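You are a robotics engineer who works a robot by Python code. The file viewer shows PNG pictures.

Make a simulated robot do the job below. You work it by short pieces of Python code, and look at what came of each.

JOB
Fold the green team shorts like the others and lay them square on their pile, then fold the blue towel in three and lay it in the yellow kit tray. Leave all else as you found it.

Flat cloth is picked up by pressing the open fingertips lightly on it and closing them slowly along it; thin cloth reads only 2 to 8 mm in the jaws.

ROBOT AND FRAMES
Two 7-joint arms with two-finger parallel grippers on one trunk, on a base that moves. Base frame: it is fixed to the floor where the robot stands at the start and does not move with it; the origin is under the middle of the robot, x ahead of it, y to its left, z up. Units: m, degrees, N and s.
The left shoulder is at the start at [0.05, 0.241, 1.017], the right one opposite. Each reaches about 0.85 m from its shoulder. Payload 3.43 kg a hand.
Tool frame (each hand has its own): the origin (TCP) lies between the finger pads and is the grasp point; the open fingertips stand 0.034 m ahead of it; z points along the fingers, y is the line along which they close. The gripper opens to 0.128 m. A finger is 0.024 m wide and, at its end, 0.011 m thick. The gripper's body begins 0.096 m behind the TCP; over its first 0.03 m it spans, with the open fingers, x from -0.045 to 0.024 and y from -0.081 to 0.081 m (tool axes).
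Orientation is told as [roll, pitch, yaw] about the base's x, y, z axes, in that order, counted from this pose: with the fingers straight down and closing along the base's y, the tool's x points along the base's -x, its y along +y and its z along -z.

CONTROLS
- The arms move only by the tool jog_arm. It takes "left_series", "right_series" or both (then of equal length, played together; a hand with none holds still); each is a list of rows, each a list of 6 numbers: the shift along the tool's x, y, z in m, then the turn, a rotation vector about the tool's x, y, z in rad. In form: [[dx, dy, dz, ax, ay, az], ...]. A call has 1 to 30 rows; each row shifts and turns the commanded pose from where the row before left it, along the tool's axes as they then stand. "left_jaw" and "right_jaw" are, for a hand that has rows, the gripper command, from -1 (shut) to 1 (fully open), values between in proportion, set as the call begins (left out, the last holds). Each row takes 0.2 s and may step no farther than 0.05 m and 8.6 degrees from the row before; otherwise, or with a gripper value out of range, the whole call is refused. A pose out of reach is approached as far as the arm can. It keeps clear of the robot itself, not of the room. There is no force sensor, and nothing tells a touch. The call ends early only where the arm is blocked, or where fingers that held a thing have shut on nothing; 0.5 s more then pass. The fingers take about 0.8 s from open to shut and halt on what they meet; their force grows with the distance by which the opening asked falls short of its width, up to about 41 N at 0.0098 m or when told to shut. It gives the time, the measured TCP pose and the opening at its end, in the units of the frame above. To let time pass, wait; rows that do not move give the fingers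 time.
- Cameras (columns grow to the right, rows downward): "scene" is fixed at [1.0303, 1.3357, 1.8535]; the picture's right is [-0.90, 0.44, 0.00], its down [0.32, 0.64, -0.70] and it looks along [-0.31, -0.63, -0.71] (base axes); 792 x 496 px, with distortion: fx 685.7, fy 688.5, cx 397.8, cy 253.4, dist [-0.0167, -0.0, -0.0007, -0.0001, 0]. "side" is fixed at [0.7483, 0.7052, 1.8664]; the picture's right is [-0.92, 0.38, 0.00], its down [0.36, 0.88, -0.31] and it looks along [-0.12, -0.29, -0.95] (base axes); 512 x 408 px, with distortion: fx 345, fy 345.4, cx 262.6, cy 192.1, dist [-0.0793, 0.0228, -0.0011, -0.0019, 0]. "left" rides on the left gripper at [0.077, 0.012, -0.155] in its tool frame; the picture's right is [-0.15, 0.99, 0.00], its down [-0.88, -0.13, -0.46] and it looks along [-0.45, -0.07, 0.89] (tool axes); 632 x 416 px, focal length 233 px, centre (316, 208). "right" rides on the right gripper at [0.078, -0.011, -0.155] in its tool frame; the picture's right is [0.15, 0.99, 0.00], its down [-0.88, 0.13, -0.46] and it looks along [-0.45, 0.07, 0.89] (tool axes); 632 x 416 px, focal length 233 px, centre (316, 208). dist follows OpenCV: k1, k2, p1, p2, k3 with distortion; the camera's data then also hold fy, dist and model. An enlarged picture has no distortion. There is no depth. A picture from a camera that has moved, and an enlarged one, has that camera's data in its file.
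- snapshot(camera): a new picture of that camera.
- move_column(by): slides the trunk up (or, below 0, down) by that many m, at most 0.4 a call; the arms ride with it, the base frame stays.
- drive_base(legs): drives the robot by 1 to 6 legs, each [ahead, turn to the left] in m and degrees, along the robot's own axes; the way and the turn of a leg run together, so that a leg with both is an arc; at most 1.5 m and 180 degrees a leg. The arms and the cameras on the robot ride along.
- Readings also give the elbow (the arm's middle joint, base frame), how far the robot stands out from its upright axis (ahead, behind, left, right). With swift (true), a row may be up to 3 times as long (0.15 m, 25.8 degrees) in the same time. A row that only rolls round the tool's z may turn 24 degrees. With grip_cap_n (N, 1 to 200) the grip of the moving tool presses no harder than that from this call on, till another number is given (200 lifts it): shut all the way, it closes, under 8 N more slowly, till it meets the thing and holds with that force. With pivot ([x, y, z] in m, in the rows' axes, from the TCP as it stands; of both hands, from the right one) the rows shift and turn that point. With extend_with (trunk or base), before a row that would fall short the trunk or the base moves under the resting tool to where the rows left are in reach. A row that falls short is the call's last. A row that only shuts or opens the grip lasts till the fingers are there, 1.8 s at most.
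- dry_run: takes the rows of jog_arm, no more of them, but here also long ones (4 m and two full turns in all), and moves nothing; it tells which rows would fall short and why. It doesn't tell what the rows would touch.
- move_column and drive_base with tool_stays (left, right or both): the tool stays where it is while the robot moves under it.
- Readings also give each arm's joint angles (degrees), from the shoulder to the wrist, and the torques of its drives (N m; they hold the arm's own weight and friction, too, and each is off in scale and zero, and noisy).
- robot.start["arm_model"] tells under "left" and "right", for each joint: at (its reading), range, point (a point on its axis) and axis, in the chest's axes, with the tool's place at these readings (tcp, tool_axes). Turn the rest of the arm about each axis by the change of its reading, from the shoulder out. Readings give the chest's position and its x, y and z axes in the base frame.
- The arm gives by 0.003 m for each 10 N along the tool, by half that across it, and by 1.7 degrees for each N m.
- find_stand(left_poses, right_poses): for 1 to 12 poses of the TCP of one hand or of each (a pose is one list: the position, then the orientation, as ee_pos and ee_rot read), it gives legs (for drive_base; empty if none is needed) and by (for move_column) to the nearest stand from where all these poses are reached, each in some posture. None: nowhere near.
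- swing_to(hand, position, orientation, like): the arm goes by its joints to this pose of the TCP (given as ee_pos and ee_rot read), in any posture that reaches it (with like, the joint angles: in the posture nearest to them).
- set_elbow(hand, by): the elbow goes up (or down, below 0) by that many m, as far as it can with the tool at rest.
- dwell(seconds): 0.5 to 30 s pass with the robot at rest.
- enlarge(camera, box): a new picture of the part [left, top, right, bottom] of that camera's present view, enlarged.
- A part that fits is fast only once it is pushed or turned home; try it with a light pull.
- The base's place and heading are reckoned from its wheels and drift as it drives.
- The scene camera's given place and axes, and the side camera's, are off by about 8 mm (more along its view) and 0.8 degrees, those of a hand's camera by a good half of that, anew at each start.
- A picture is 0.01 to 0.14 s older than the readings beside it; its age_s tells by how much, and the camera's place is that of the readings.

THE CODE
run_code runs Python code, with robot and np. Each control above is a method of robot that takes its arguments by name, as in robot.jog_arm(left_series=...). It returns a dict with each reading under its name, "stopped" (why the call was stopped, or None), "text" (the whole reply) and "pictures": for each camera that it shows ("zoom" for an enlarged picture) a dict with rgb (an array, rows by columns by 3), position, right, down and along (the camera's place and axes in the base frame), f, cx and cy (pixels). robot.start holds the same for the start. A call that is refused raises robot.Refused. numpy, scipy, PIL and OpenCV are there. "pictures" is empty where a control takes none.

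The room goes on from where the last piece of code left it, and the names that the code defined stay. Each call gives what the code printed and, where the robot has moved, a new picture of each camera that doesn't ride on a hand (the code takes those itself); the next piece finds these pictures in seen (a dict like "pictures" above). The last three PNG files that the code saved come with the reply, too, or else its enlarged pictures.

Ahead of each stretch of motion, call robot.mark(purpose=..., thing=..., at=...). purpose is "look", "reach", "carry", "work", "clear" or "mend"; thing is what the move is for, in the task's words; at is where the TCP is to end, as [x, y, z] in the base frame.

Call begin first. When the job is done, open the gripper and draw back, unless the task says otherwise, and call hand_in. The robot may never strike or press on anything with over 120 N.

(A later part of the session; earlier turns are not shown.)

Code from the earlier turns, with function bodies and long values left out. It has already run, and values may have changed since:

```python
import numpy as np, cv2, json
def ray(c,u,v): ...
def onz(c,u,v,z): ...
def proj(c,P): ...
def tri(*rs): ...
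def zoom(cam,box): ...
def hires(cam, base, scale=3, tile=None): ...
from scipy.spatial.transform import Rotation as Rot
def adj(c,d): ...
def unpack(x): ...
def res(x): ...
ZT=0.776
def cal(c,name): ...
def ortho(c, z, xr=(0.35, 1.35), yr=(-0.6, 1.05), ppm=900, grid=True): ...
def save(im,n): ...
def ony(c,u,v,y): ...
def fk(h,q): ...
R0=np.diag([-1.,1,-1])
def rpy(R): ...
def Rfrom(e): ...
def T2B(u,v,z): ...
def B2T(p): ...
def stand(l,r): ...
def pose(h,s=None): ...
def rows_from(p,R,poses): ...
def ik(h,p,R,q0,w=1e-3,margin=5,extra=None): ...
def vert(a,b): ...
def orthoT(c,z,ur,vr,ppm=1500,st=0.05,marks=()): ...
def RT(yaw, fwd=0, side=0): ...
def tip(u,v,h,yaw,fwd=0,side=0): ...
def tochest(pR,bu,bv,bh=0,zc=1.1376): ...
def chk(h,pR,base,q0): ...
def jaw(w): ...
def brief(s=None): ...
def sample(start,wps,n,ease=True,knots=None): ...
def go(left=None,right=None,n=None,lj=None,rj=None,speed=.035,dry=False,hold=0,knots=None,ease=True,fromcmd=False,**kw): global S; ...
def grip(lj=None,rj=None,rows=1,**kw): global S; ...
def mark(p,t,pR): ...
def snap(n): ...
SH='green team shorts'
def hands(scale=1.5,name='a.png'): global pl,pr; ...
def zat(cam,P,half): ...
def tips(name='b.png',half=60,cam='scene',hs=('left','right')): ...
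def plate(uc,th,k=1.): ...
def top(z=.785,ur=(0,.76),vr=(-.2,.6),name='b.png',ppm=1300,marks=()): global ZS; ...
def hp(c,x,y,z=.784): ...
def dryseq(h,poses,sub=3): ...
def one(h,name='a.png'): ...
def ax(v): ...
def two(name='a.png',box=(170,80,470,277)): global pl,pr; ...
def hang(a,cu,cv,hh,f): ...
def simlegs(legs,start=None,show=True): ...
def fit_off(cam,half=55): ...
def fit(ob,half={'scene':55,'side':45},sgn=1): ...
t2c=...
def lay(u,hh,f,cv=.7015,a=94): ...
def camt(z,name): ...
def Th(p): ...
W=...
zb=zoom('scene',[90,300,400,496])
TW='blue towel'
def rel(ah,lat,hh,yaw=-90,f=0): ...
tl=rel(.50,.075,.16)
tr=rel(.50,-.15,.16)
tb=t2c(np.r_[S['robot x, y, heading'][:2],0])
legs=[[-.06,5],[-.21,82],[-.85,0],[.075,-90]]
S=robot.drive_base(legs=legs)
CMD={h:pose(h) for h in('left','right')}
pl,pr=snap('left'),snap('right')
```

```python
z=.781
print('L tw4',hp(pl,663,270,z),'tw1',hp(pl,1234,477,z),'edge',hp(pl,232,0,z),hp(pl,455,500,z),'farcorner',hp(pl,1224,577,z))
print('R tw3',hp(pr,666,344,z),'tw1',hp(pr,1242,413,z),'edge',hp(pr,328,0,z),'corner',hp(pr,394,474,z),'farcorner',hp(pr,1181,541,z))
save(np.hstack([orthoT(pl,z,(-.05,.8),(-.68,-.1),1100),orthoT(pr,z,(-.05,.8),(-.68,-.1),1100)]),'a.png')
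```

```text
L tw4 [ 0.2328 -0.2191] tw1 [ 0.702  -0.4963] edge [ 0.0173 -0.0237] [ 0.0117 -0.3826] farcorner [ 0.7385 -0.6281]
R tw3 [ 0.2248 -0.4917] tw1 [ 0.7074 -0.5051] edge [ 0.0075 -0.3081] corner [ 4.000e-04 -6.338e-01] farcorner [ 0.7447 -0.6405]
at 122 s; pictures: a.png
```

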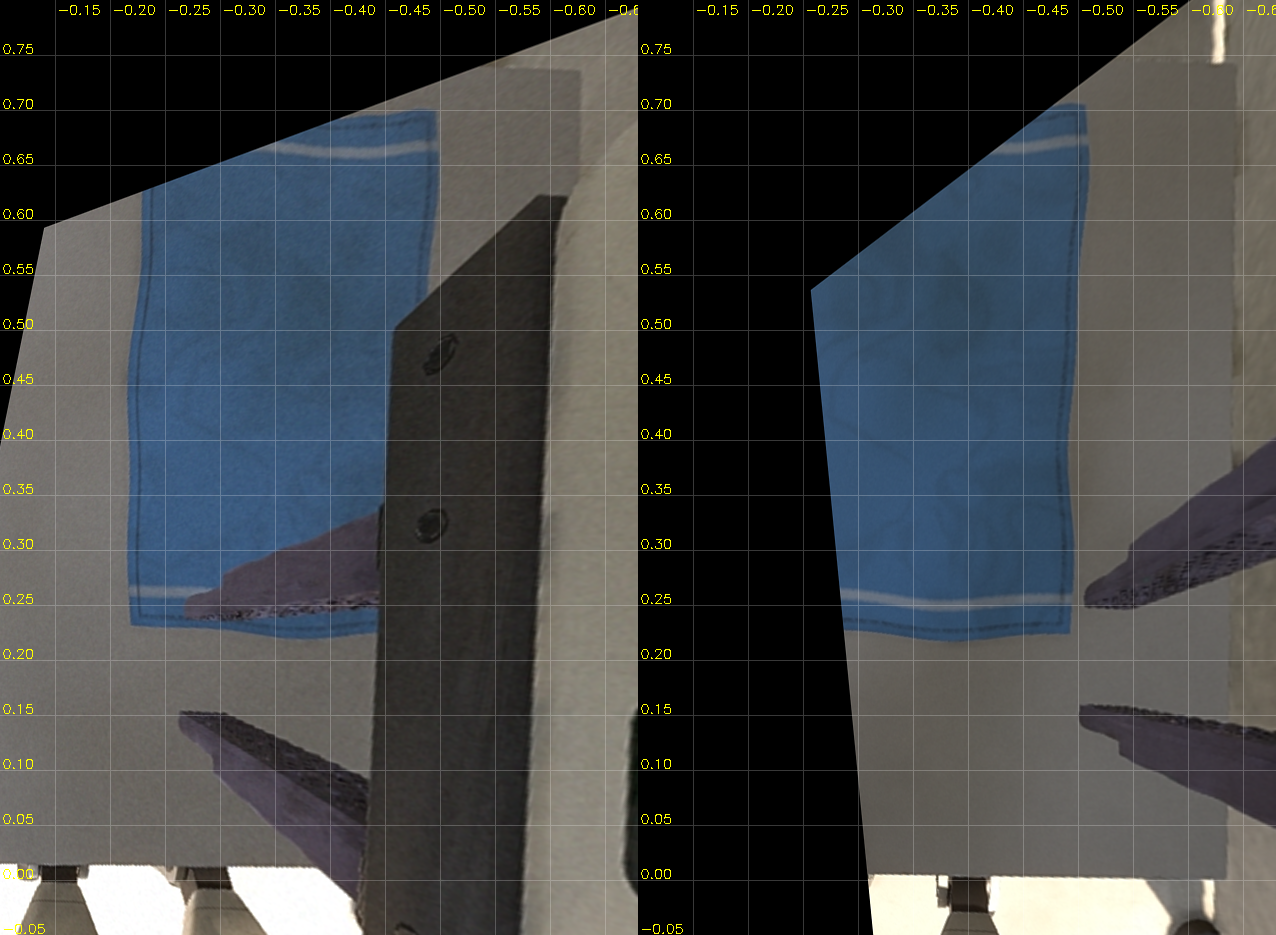

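```python
YT=-91.2
tl=tip(.254,-.247,.001,YT);tr=tip(.246,-.462,.001,YT)
mark('reach',TW,tl)
go(left=[tip(.25,-.246,.06,YT),tip(.254,-.247,.018,YT),tl],right=[tip(.242,-.462,.06,YT),tip(.246,-.462,.018,YT),tr],n=10,knots=[0,.45,.75,1],lj=jaw(.034),rj=jaw(.034))
two();tips(half=45)
```

```text
rows 10
t 124.6 stopped None base [-0.296 -0.284] -3.0 chest z 1.1371
  left tip [ 0.2543 -0.2472  0.0059] rot [0.3, 0.1, -87.1] w 0.0341 q [81.6, 12.9, -92.6, 65.9, 84.1, -82.6, -35.0] tq [10.81, -1.46, 3.64, 0.29, -0.12, 0.37, -0.01]
  right tip [ 0.2458 -0.4623  0.0056] rot [0.2, 0.0, -86.9] w 0.0341 q [87.4, 25.2, -102.1, 73.2, -88.6, 76.6, -43.5] tq [11.32, -0.08, 2.65, 1.01, 0.25, -0.47, -0.11]
at 125 s; pictures: scene, side, a.png, b.png
```

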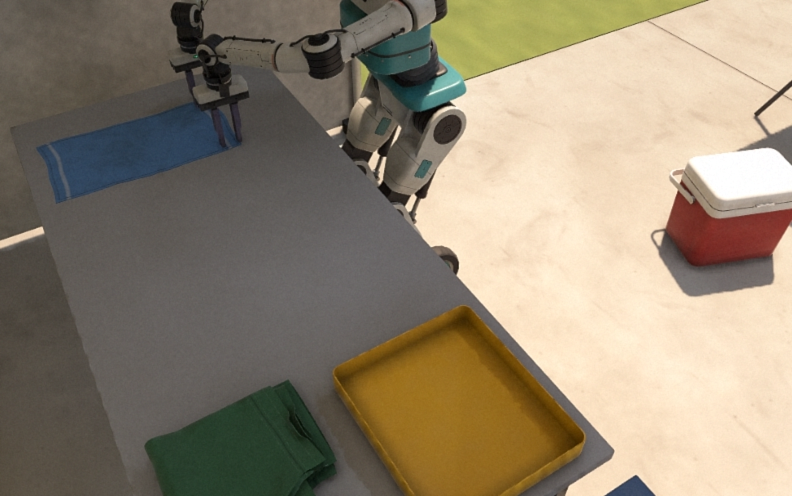

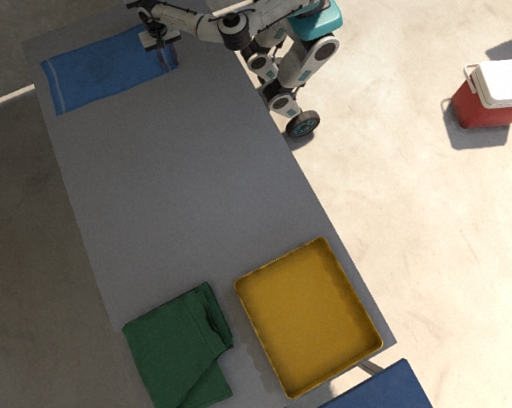

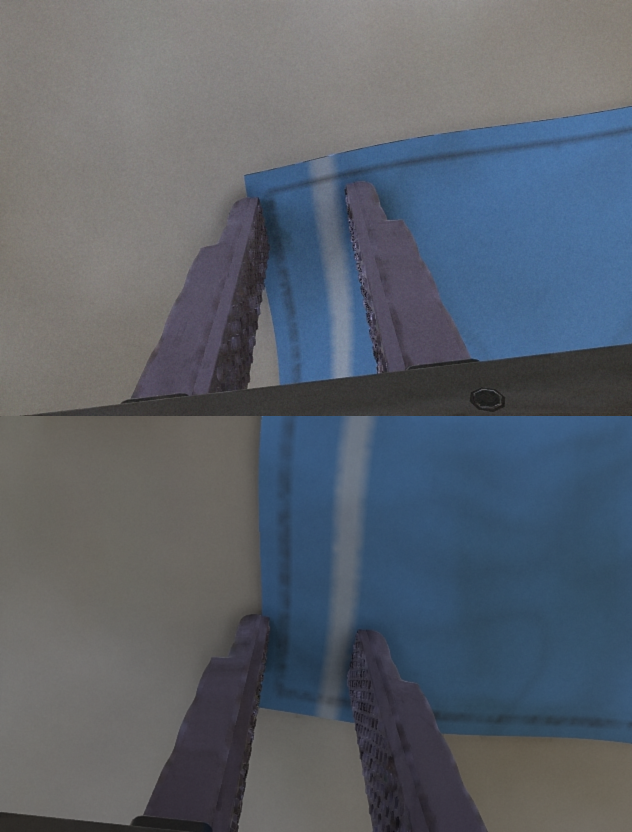

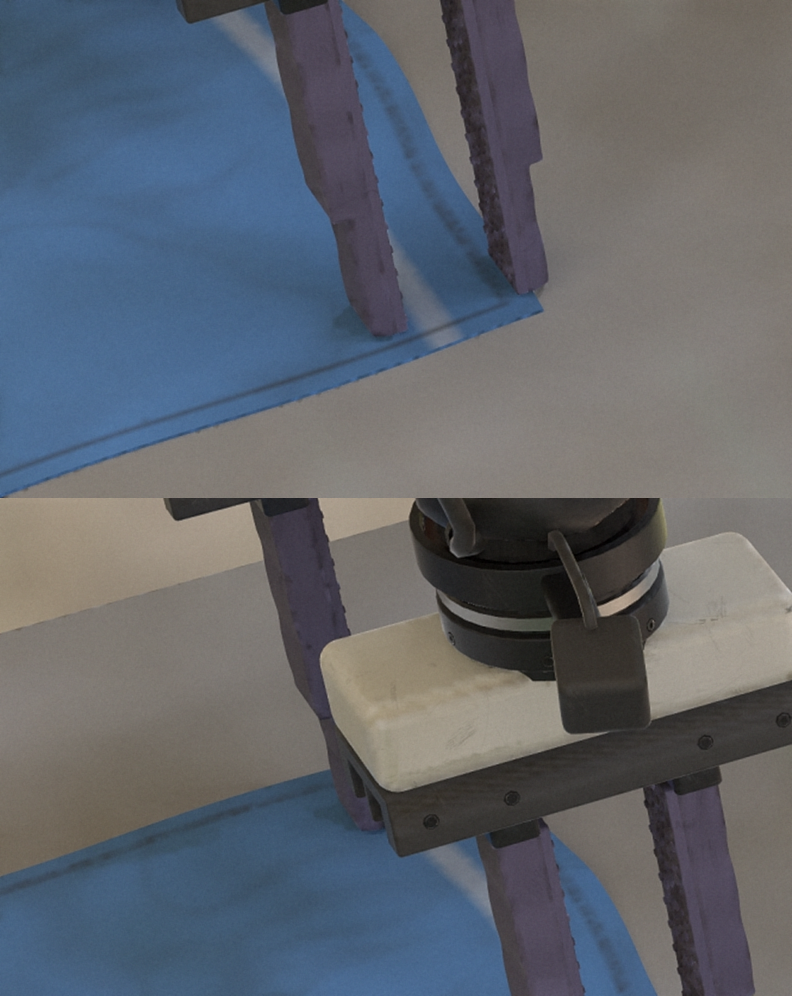

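```python
mark('work',TW,pose('left')[0])
rows=[[0,0,-.0005,0,0,0]]*3+[[0.]*6]*3
S=robot.jog_arm(left_series=rows,right_series=rows,left_jaw=-1,right_jaw=-1,grip_cap_n=22);brief()
for h in CMD:CMD[h]=(CMD[h][0]-CMD[h][1][:,2]*.0015,CMD[h][1])
two();tips(half=45,hs=('left',))
```

```text
t 130.8 stopped None base [-0.296 -0.284] -3.0 chest z 1.1367
  left tip [ 0.2544 -0.2483  0.006 ] rot [0.2, 0.0, -87.1] w 0.0086 q [81.6, 12.8, -92.4, 65.8, 84.1, -82.7, -35.0] tq [11.78, 0.27, 3.22, 0.02, -0.18, -0.32, 0.02]
  right tip [ 0.2459 -0.4614  0.0058] rot [0.5, 0.2, -87.1] w 0.0 q [87.4, 25.4, -102.1, 73.8, -88.8, 76.3, -43.0] tq [13.49, 1.52, 2.93, 1.76, 0.26, 0.14, -0.1]
at 131 s; pictures: scene, side, a.png, b.png
```

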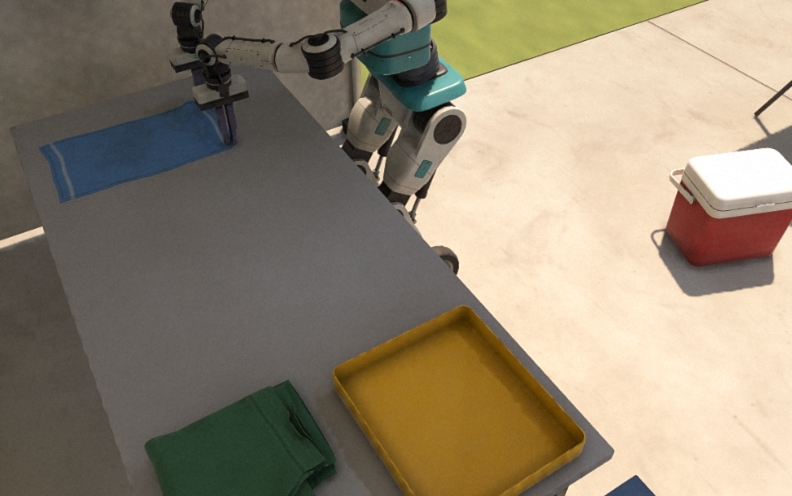

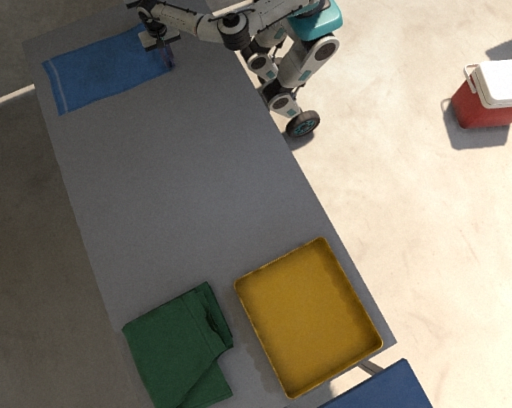

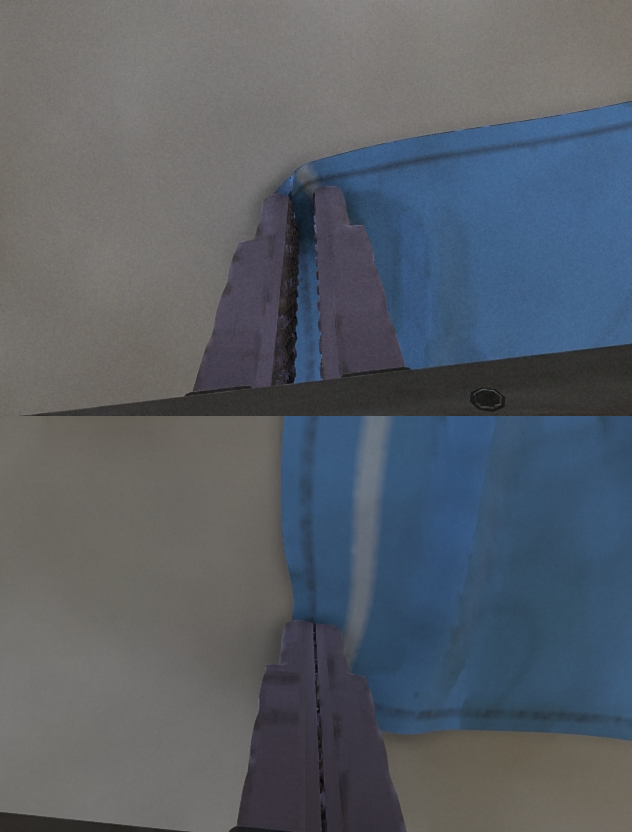

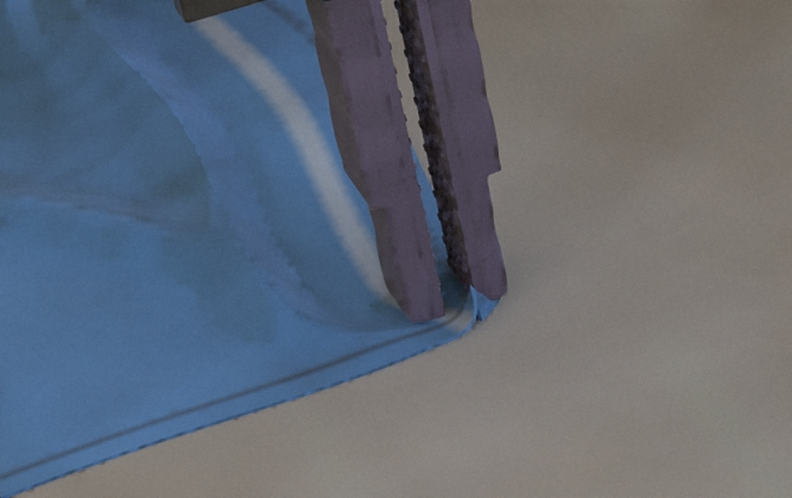

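```python
tl=tip(.254,-.248,.028,YT);tr=tip(.257,-.462,.028,YT)
mark('mend',TW,tr)
go(left=[tl],right=[tr],n=3,fromcmd=True)
grip(rj=jaw(.06),rows=2)
two();tips(half=45,hs=('left',))
save(orthoT(pr,.782,(.15,.45),(-.55,-.25),2500),'c.png')
```

```text
rows 3
t 132.0 stopped None base [-0.296 -0.284] -3.0 chest z 1.1367
  left tip [ 0.2542 -0.2479  0.0284] rot [0.2, 0.2, -86.7] w 0.002 q [83.5, 13.3, -91.1, 67.3, 84.9, -85.1, -34.0] tq [14.78, -0.48, 5.69, 0.52, -0.07, -0.04, 0.01]
  right tip [ 0.257  -0.4618  0.0286] rot [0.3, 0.1, -87.1] w 0.0 q [89.3, 24.4, -100.8, 71.1, -87.1, 79.0, -44.9] tq [16.83, 0.58, 4.33, 1.5, 0.26, -0.07, -0.03]
t 133.2 stopped None base [-0.296 -0.284] -3.0 chest z 1.1367
  left tip [ 0.2541 -0.2479  0.0281] rot [0.2, 0.2, -86.7] w 0.002 q [83.4, 13.3, -91.1, 67.3, 84.9, -85.1, -34.0] tq [14.85, -0.74, 5.61, 0.63, -0.03, -0.1, 0.05]
  right tip [ 0.257  -0.4617  0.0282] rot [0.3, 0.1, -86.9] w 0.0605 q [89.2, 24.4, -100.8, 71.1, -87.2, 79.0, -45.1] tq [16.59, 0.87, 4.55, 1.2, 0.3, -0.02, -0.07]
at 133 s; pictures: scene, side, a.png, b.png, c.png
```

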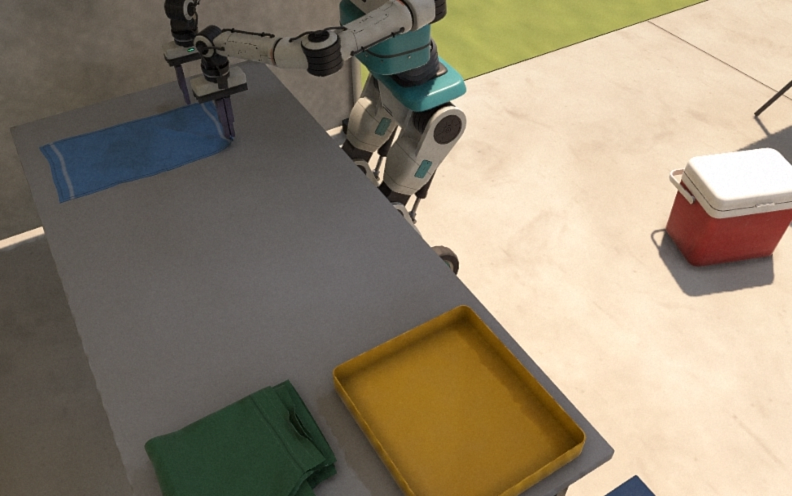

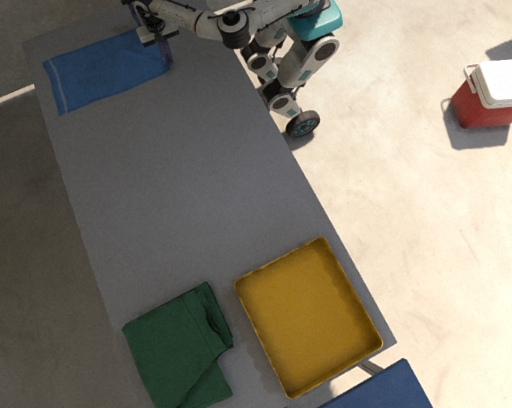

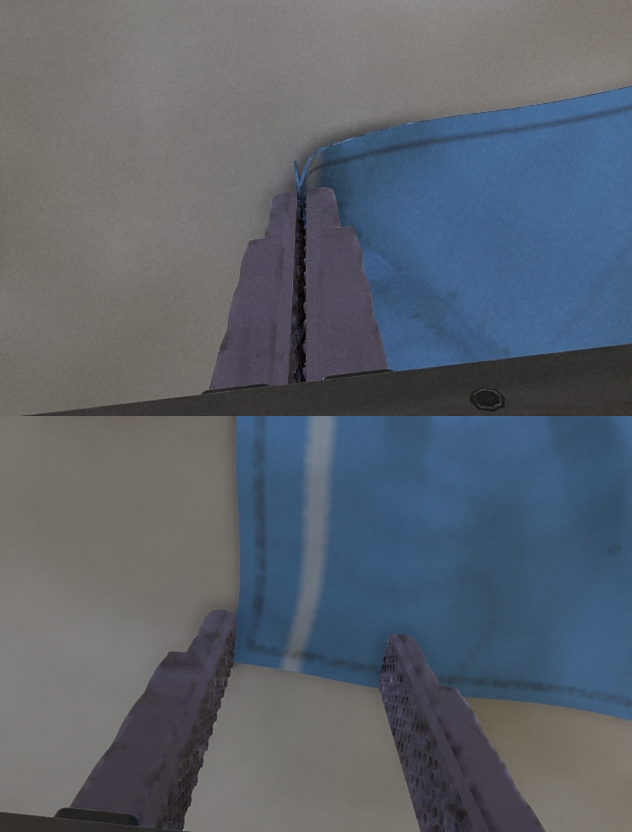

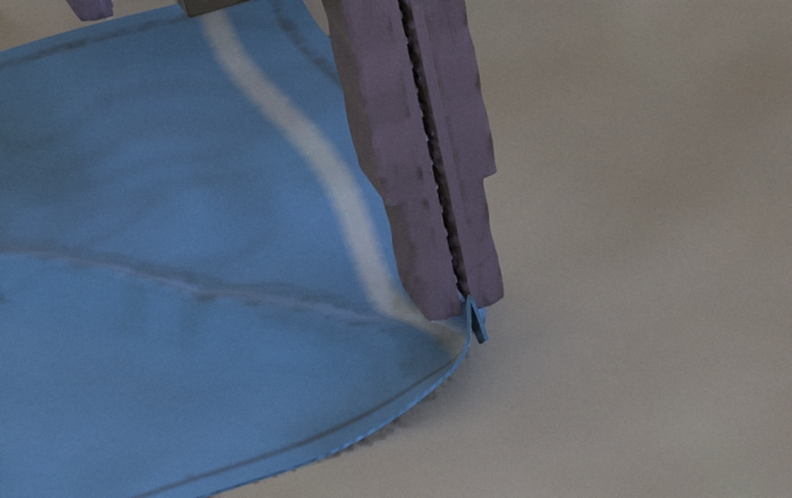

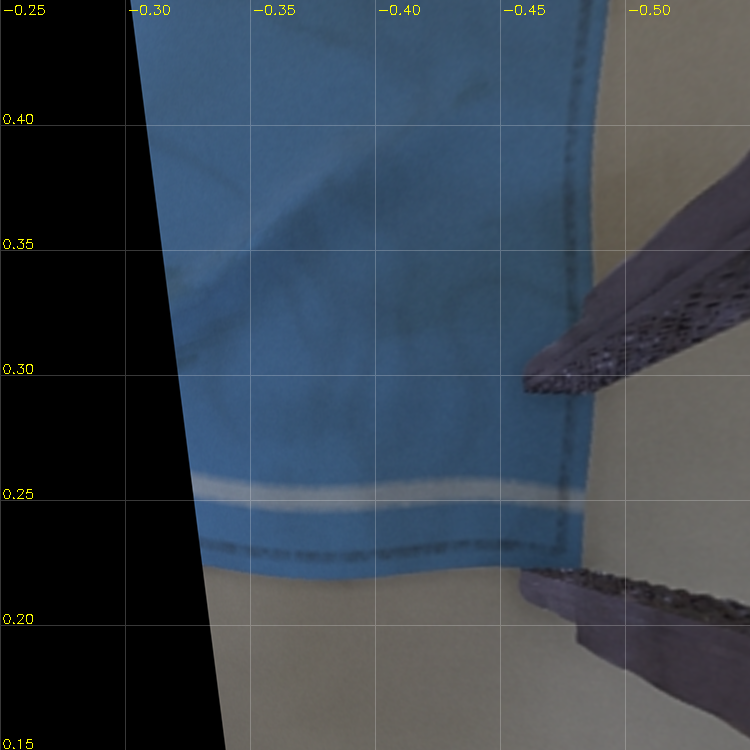

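```python
tr=tip(.258,-.457,0.0,YT)
mark('mend',TW,tr)
go(right=[tr],n=3,fromcmd=True,rj=jaw(.055))
rows=[[0.]*6]*6
S=robot.jog_arm(right_series=rows,right_jaw=-1,grip_cap_n=22);brief()
two();tips(half=45,hs=('right',))
```

```text
rows 3
t 134.4 stopped None base [-0.296 -0.284] -3.0 chest z 1.1382
  left tip [ 0.2534 -0.2479  0.0281] rot [0.2, 0.1, -86.7] w 0.002 q [84.0, 13.2, -92.5, 67.2, 85.9, -84.2, -34.0] tq [15.14, -0.28, 5.8, 0.68, -0.02, -0.1, 0.02]
  right tip [ 0.2581 -0.4563  0.0057] rot [0.0, 0.1, -86.9] w 0.0456 q [87.4, 22.4, -102.7, 68.3, -87.1, 76.4, -45.7] tq [11.61, 0.94, 1.37, 1.51, 0.17, -0.49, -0.1]
t 138.4 stopped None base [-0.296 -0.284] -3.0 chest z 1.1381
  left tip [ 0.2536 -0.2478  0.0285] rot [0.2, 0.1, -86.7] w 0.002 q [84.0, 13.3, -92.4, 67.2, 85.9, -84.3, -33.9] tq [15.02, -0.68, 5.68, 0.52, -0.04, -0.05, 0.02]
  right tip [ 0.2586 -0.4555  0.0057] rot [0.4, 0.2, -86.9] w 0.0026 q [87.4, 22.6, -102.6, 68.9, -87.3, 76.0, -45.3] tq [11.51, 1.37, 1.06, 1.09, 0.05, 0.06, -0.08]
at 138 s; pictures: scene, side, a.png, b.png
```

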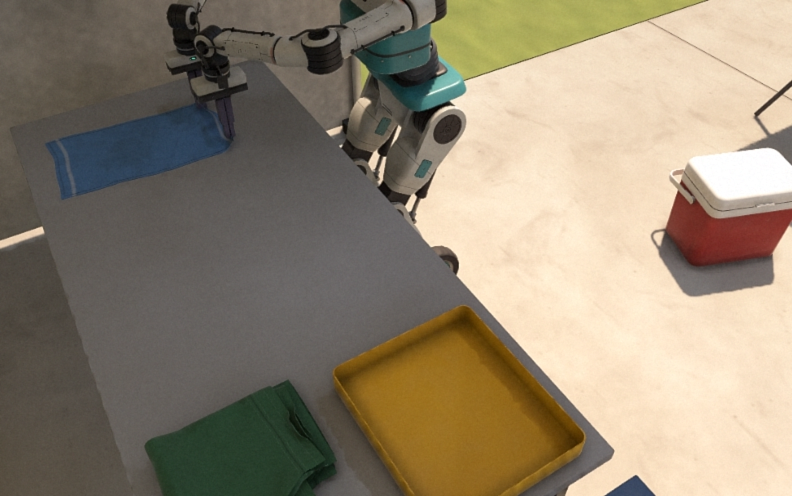

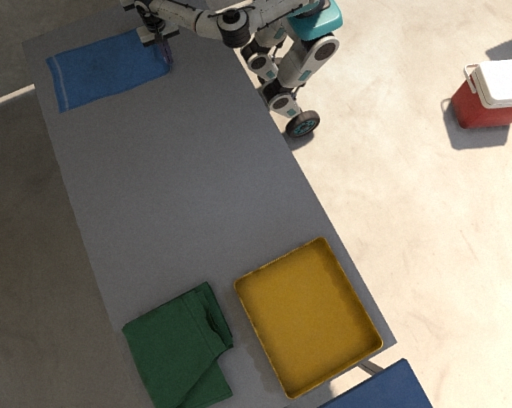

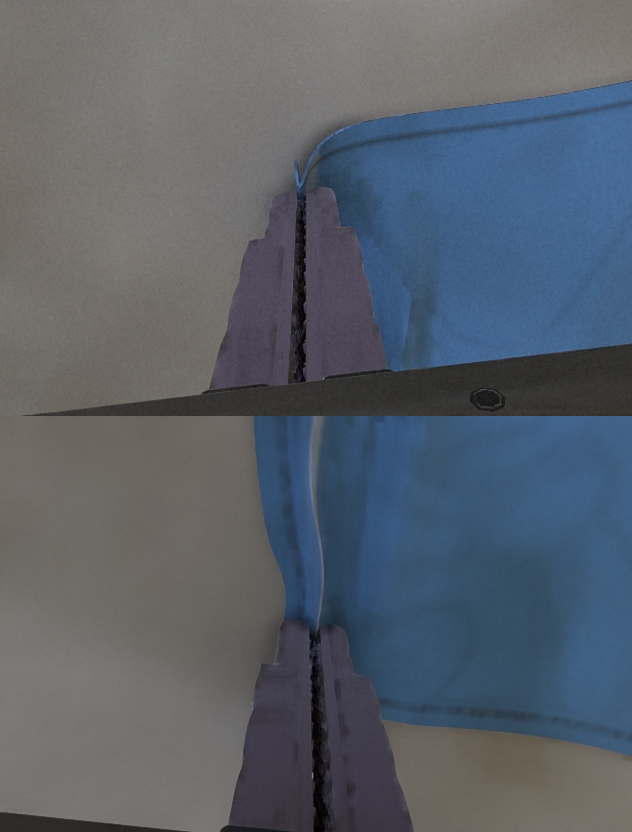

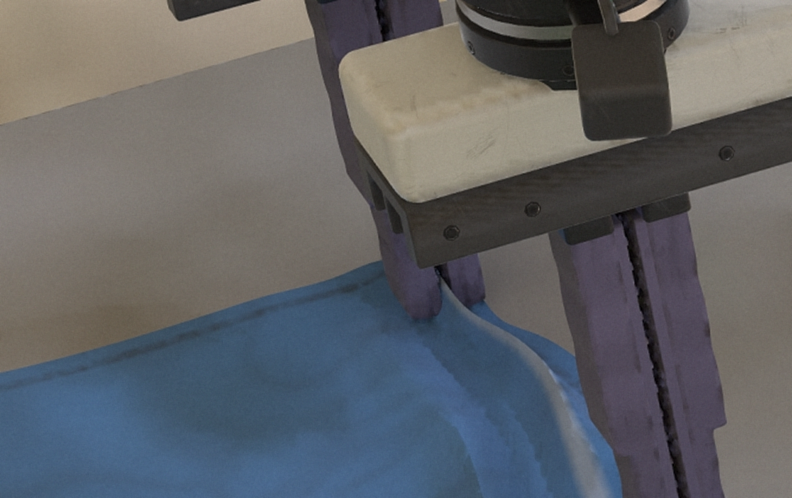

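```python
Lw=[tip(.235,-.247,.06,YT),tip(.16,-.245,.115,YT),tip(.08,-.243,.135,YT)]
Rw=[tip(.243,-.455,.035,YT),tip(.173,-.453,.086,YT),tip(.094,-.451,.105,YT)]
mark('work',TW,Lw[-1])
go(left=Lw,right=Rw,n=12,fromcmd=True,knots=[0,.22,.62,1])
pl,pr=snap('left'),snap('right')
save(np.hstack([orthoT(pl,.781,(0,.6),(-.6,-.15),1400),orthoT(pr,.781,(0,.6),(-.6,-.15),1400)]),'a.png')
save(zoom('scene',[100,20,340,190])['rgb'],'b.png');top(z=.781,ur=(0,.6),vr=(-.58,-.1),ppm=1400,name='c.png')
```

```text
rows 12
t 141.3 stopped None base [-0.296 -0.284] -3.0 chest z 1.1354
  left tip [ 0.0806 -0.2431  0.1347] rot [-0.2, -0.1, -86.7] w 0.002 q [93.9, 25.6, -85.7, 112.2, 95.7, -94.2, -1.2] tq [11.13, -0.67, 5.93, -0.69, 0.1, -0.18, -0.02]
  right tip [ 0.0942 -0.451   0.1052] rot [-0.1, 0.0, -87.0] w 0.0026 q [101.3, 40.8, -100.1, 115.5, -83.4, 84.0, -17.8] tq [11.93, 0.05, 4.7, 0.51, 0.34, 0.08, -0.15]
at 141 s; pictures: scene, side, a.png, b.png, c.png
```

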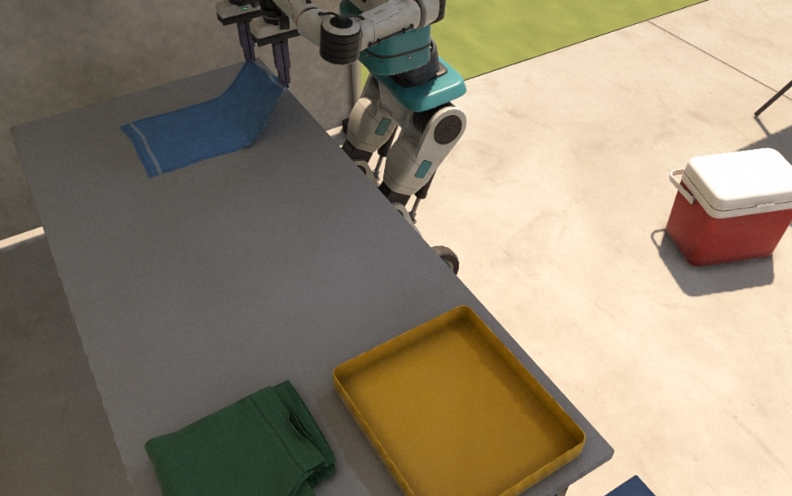

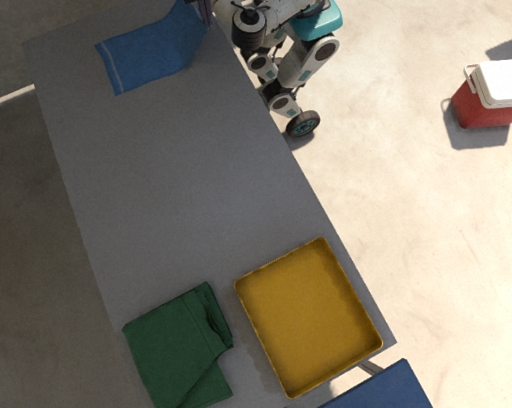

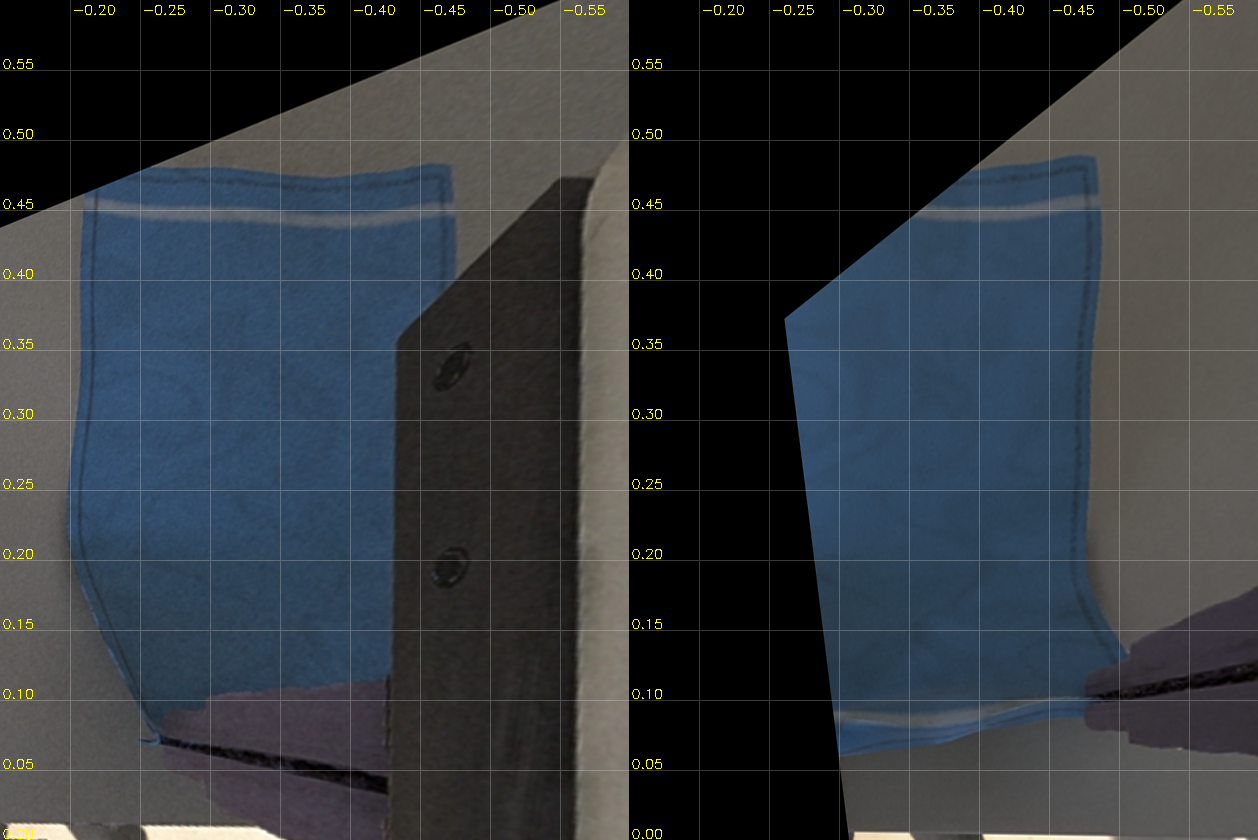

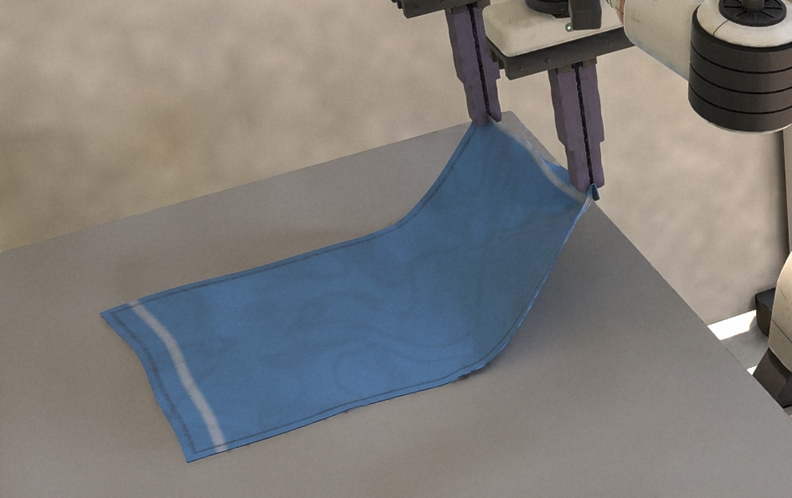

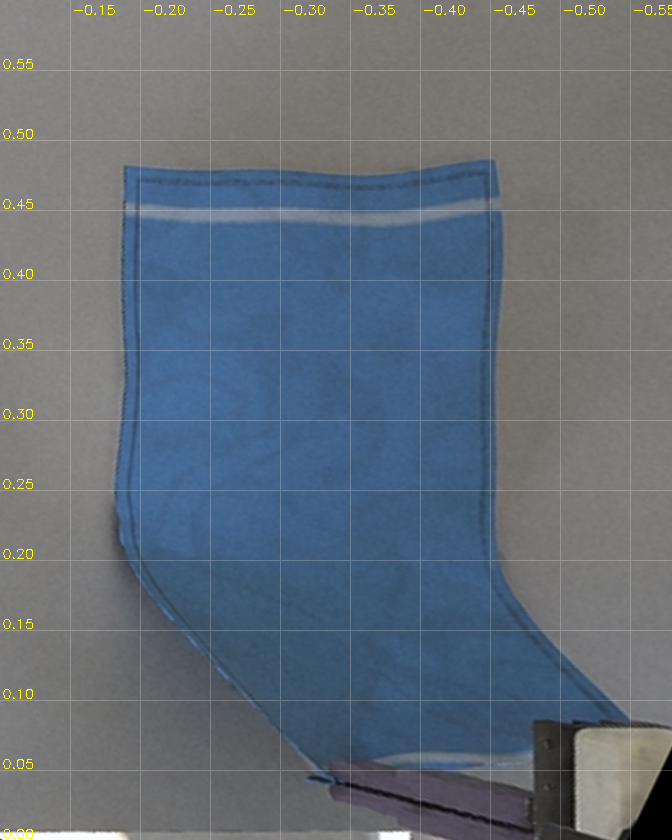

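```python
YT=-90
Lw=[tip(.232,-.241,.098,YT,-10),tip(.283,-.239,.022,YT,-22)];Rw=[tip(.22,-.451,.073,YT,-10),tip(.252,-.449,.022,YT,-22)]
mark('work',TW,Lw[-1])
S=robot.drive_base(legs=[[.09,1.0]]);brief()
go(left=Lw,right=Rw,n=9,knots=[0,.48,1])
pl,pr=snap('left'),snap('right')
save(np.hstack([orthoT(pl,.783,(0.05,.55),(-.6,-.15),1400),orthoT(pr,.783,(0.05,.55),(-.6,-.15),1400)]),'a.png')
save(zoom('scene',[110,70,310,190])['rgb'],'b.png');top(z=.781,ur=(0.05,.55),vr=(-.58,-.1),ppm=1400,name='c.png')
```

```text
t 142.8 stopped None base [-0.204 -0.286] -1.7 chest z 1.1354
  left tip [ 0.1706 -0.2413  0.1344] rot [0.1, 0.1, -85.8] w 0.002 q [94.0, 25.5, -85.8, 112.5, 95.5, -94.2, -1.0] tq [11.48, -0.68, 6.08, -0.66, 0.08, -0.14, -0.02]
  right tip [ 0.1877 -0.449   0.1049] rot [-0.1, 0.0, -86.1] w 0.0026 q [101.2, 40.7, -100.1, 115.5, -83.3, 84.0, -17.9] tq [12.39, -0.08, 4.69, 0.6, 0.35, 0.03, -0.16]
rows 9
t 145.3 stopped None base [-0.203 -0.286] -1.7 chest z 1.1354
  left tip [ 0.2831 -0.2386  0.0219] rot [-21.8, -0.1, -85.8] w 0.002 q [80.3, 7.4, -89.0, 50.7, 98.4, -99.0, -44.1] tq [14.88, -1.16, 4.62, 0.6, 0.34, -0.47, 0.01]
  right tip [ 0.2522 -0.4485  0.022 ] rot [-21.7, 0.1, -85.7] w 0.0026 q [87.0, 22.1, -101.9, 68.3, -72.7, 92.7, -47.0] tq [16.36, 1.23, 3.89, 1.68, 0.54, 0.22, -0.05]
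at 145 s; pictures: scene, side, a.png, b.png, c.png
```

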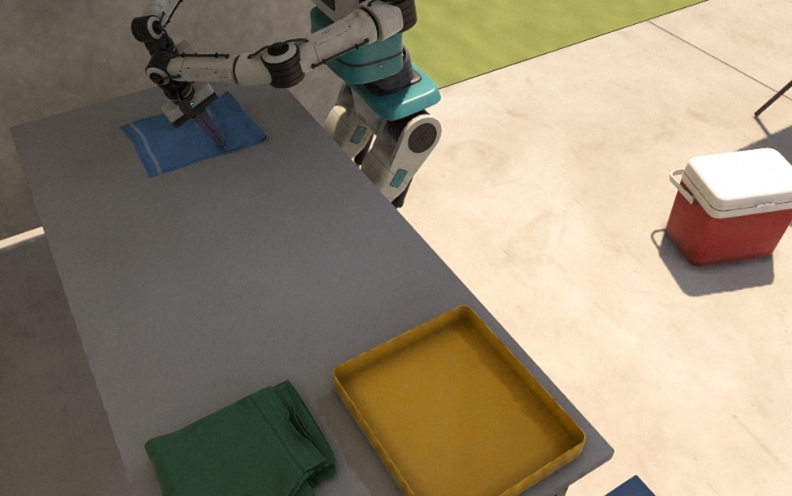

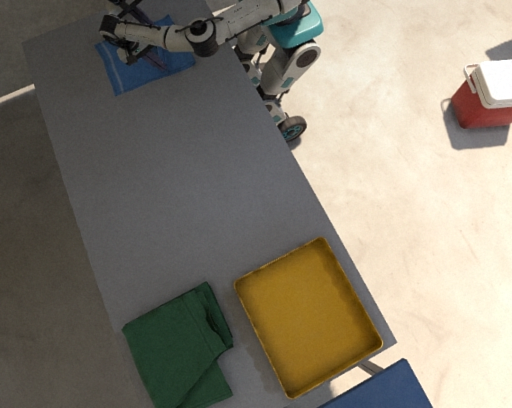

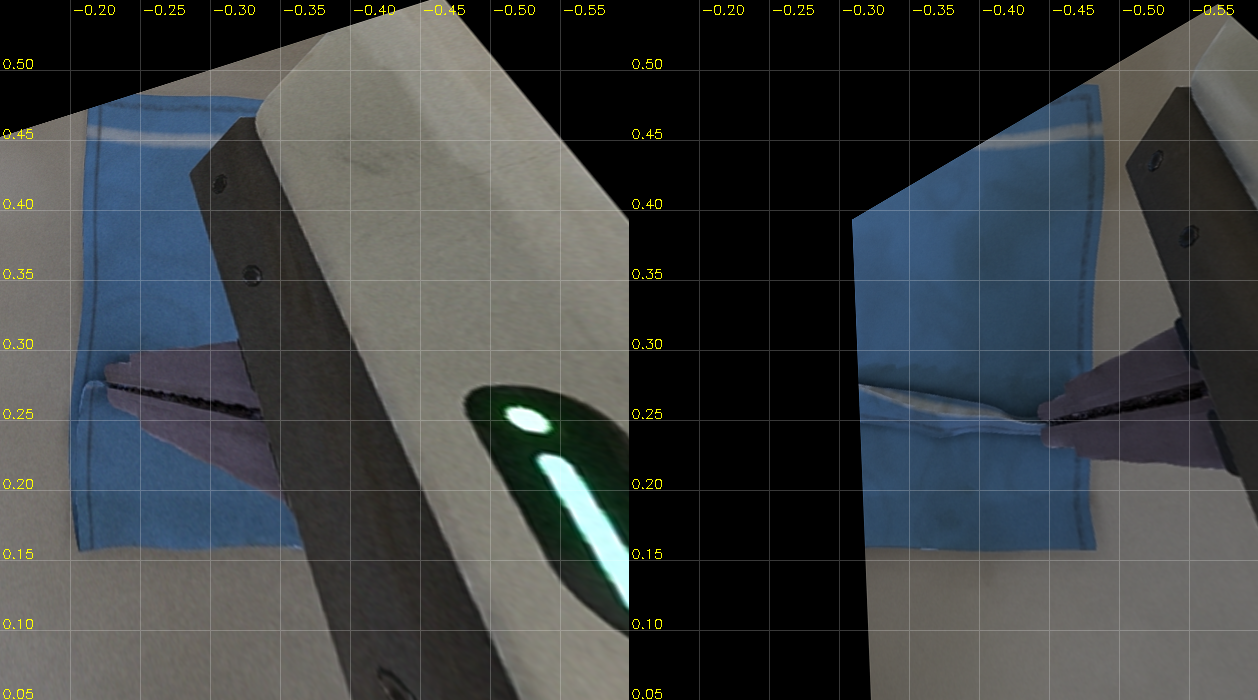

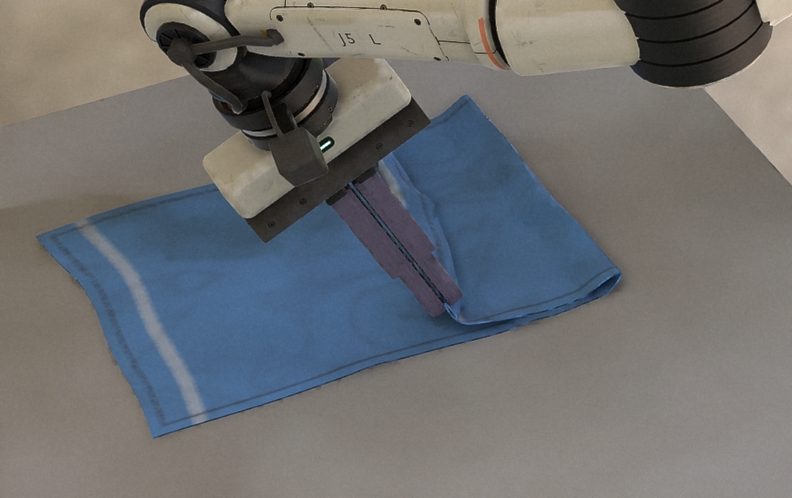

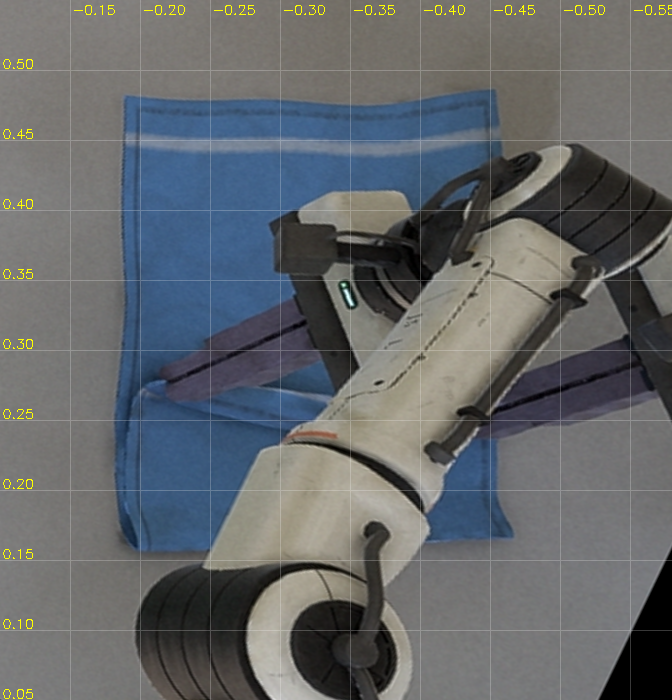

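```python
mark('work',TW,tip(.294,-.239,.022,YT,-22))
go(left=[tip(.294,-.239,.022,YT,-22)],right=[tip(.263,-.449,.022,YT,-22)],n=2,fromcmd=True)
Lw=[tip(.295,-.239,.023,YT,-22),tip(.345,-.239,.03,YT,-14),tip(.38,-.24,.075,YT,0)];Rw=[tip(.264,-.449,.023,YT,-22),tip(.335,-.45,.028,YT,-14),tip(.38,-.453,.075,YT,0)]
mark('clear',TW,Lw[-1])
go(left=Lw,right=Rw,n=10,fromcmd=True,knots=[0,.2,.62,1],lj=jaw(.052),rj=jaw(.052))
pl,pr=snap('left'),snap('right')
save(np.hstack([orthoT(pl,.782,(0.1,.55),(-.6,-.15),1400),orthoT(pr,.782,(0.1,.55),(-.6,-.15),1400)]),'a.png')
save(zoom('scene',[110,70,310,190])['rgb'],'b.png')
```

```text
rows 2
t 145.9 stopped None base [-0.203 -0.286] -1.7 chest z 1.1354
  left tip [ 0.2938 -0.2392  0.0221] rot [-22.0, -0.1, -85.8] w 0.002 q [80.5, 4.9, -89.0, 45.1, 98.0, -99.7, -47.3] tq [16.02, -0.63, 4.15, 0.94, 0.2, -0.29, 0.07]
  right tip [ 0.2635 -0.4485  0.0219] rot [-21.8, 0.1, -85.7] w 0.0025 q [86.7, 20.2, -101.7, 64.1, -72.6, 93.5, -49.3] tq [16.56, 1.19, 3.76, 1.73, 0.56, 0.21, -0.08]
rows 10
t 149.2 stopped None base [-0.203 -0.286] -1.7 chest z 1.1344
  left tip [ 0.3799 -0.2398  0.0754] rot [0.0, 0.2, -85.9] w 0.0516 q [89.1, 9.0, -91.0, 55.3, 89.8, -88.7, -42.1] tq [15.82, -0.33, 5.17, -0.21, 0.07, -0.12, -0.02]
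  right tip [ 0.3801 -0.453   0.0751] rot [-0.2, 0.0, -85.6] w 0.0521 q [93.8, 19.0, -100.5, 60.2, -82.1, 84.0, -51.6] tq [17.2, 1.19, 4.06, 0.72, 0.43, 0.07, -0.14]
at 149 s; pictures: scene, side, a.png, b.png
```

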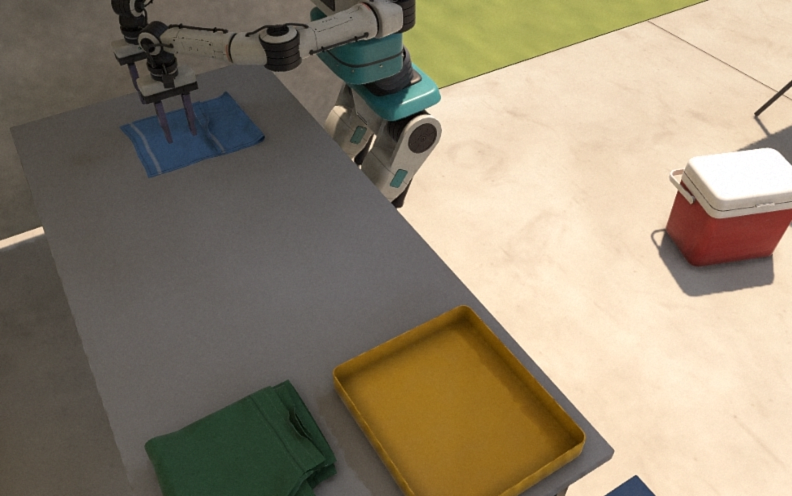

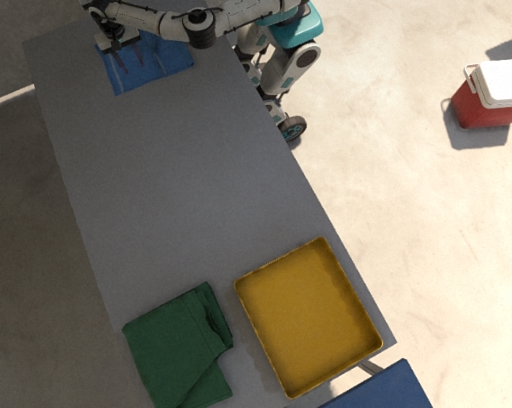

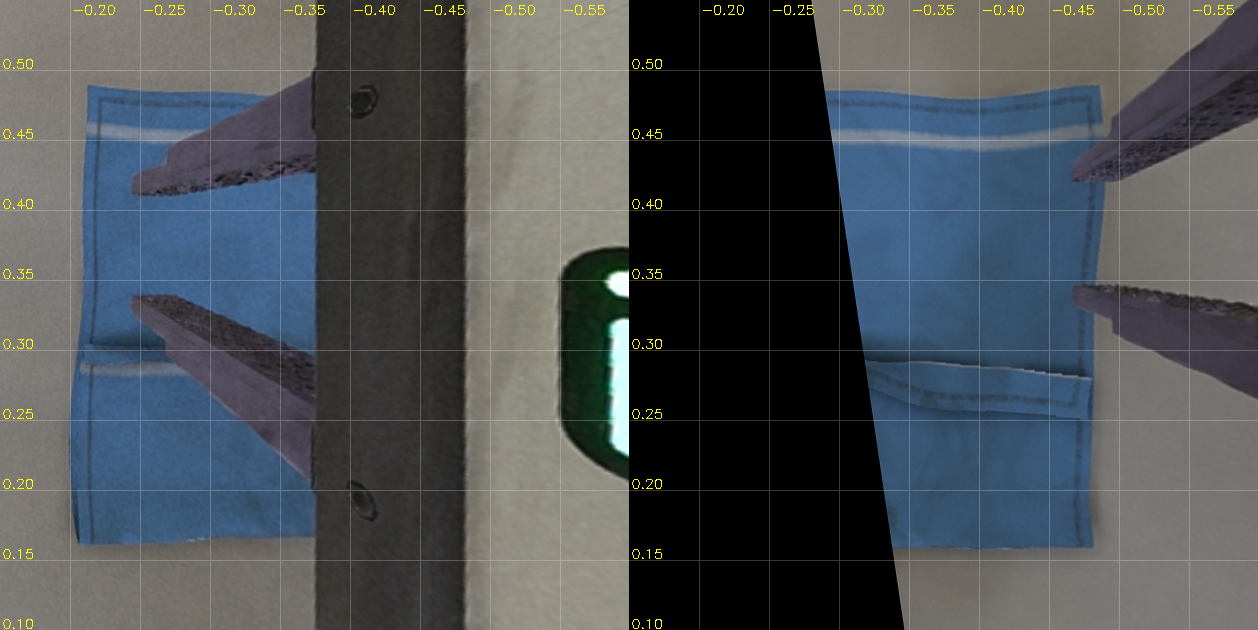

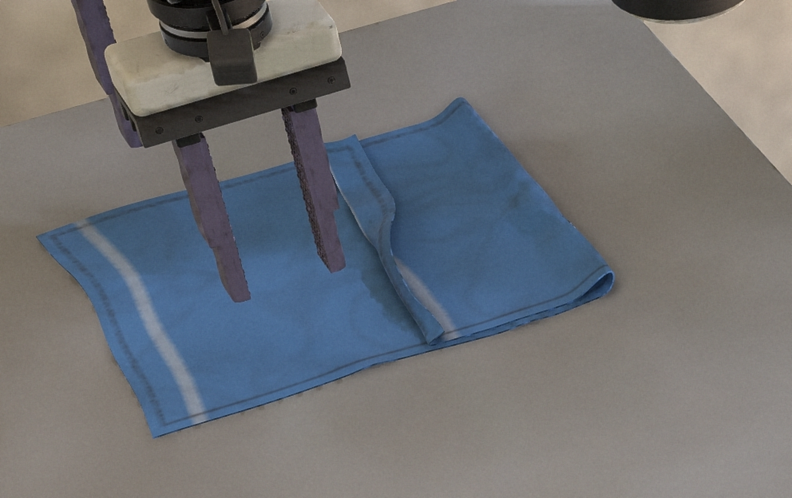

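```python
za=zoom('scene',[185,95,265,160]);save(za['rgb'],'a.png')
def ezoom(h,P,half=70):
    uv=proj(snap(h),P)[0];hh=half*416/632
    l=np.clip(uv[0]-half,0,632-2*half);t=np.clip(uv[1]-hh,0,416-2*hh)
    return robot.enlarge(camera=h,box=[int(l),int(t),int(l+2*half),int(t+2*hh)])['pictures']['zoom']
eL=ezoom('left',T2B(.29,-.24,.785),70);eR=ezoom('right',T2B(.27,-.41,.785),130)
save(np.vstack([eL['rgb'],eR['rgb']]),'b.png')
zs=zoom('side',[125,15,200,90]);save(zs['rgb'],'c.png')
```

```text
at 149 s; pictures: a.png, b.png, c.png
```

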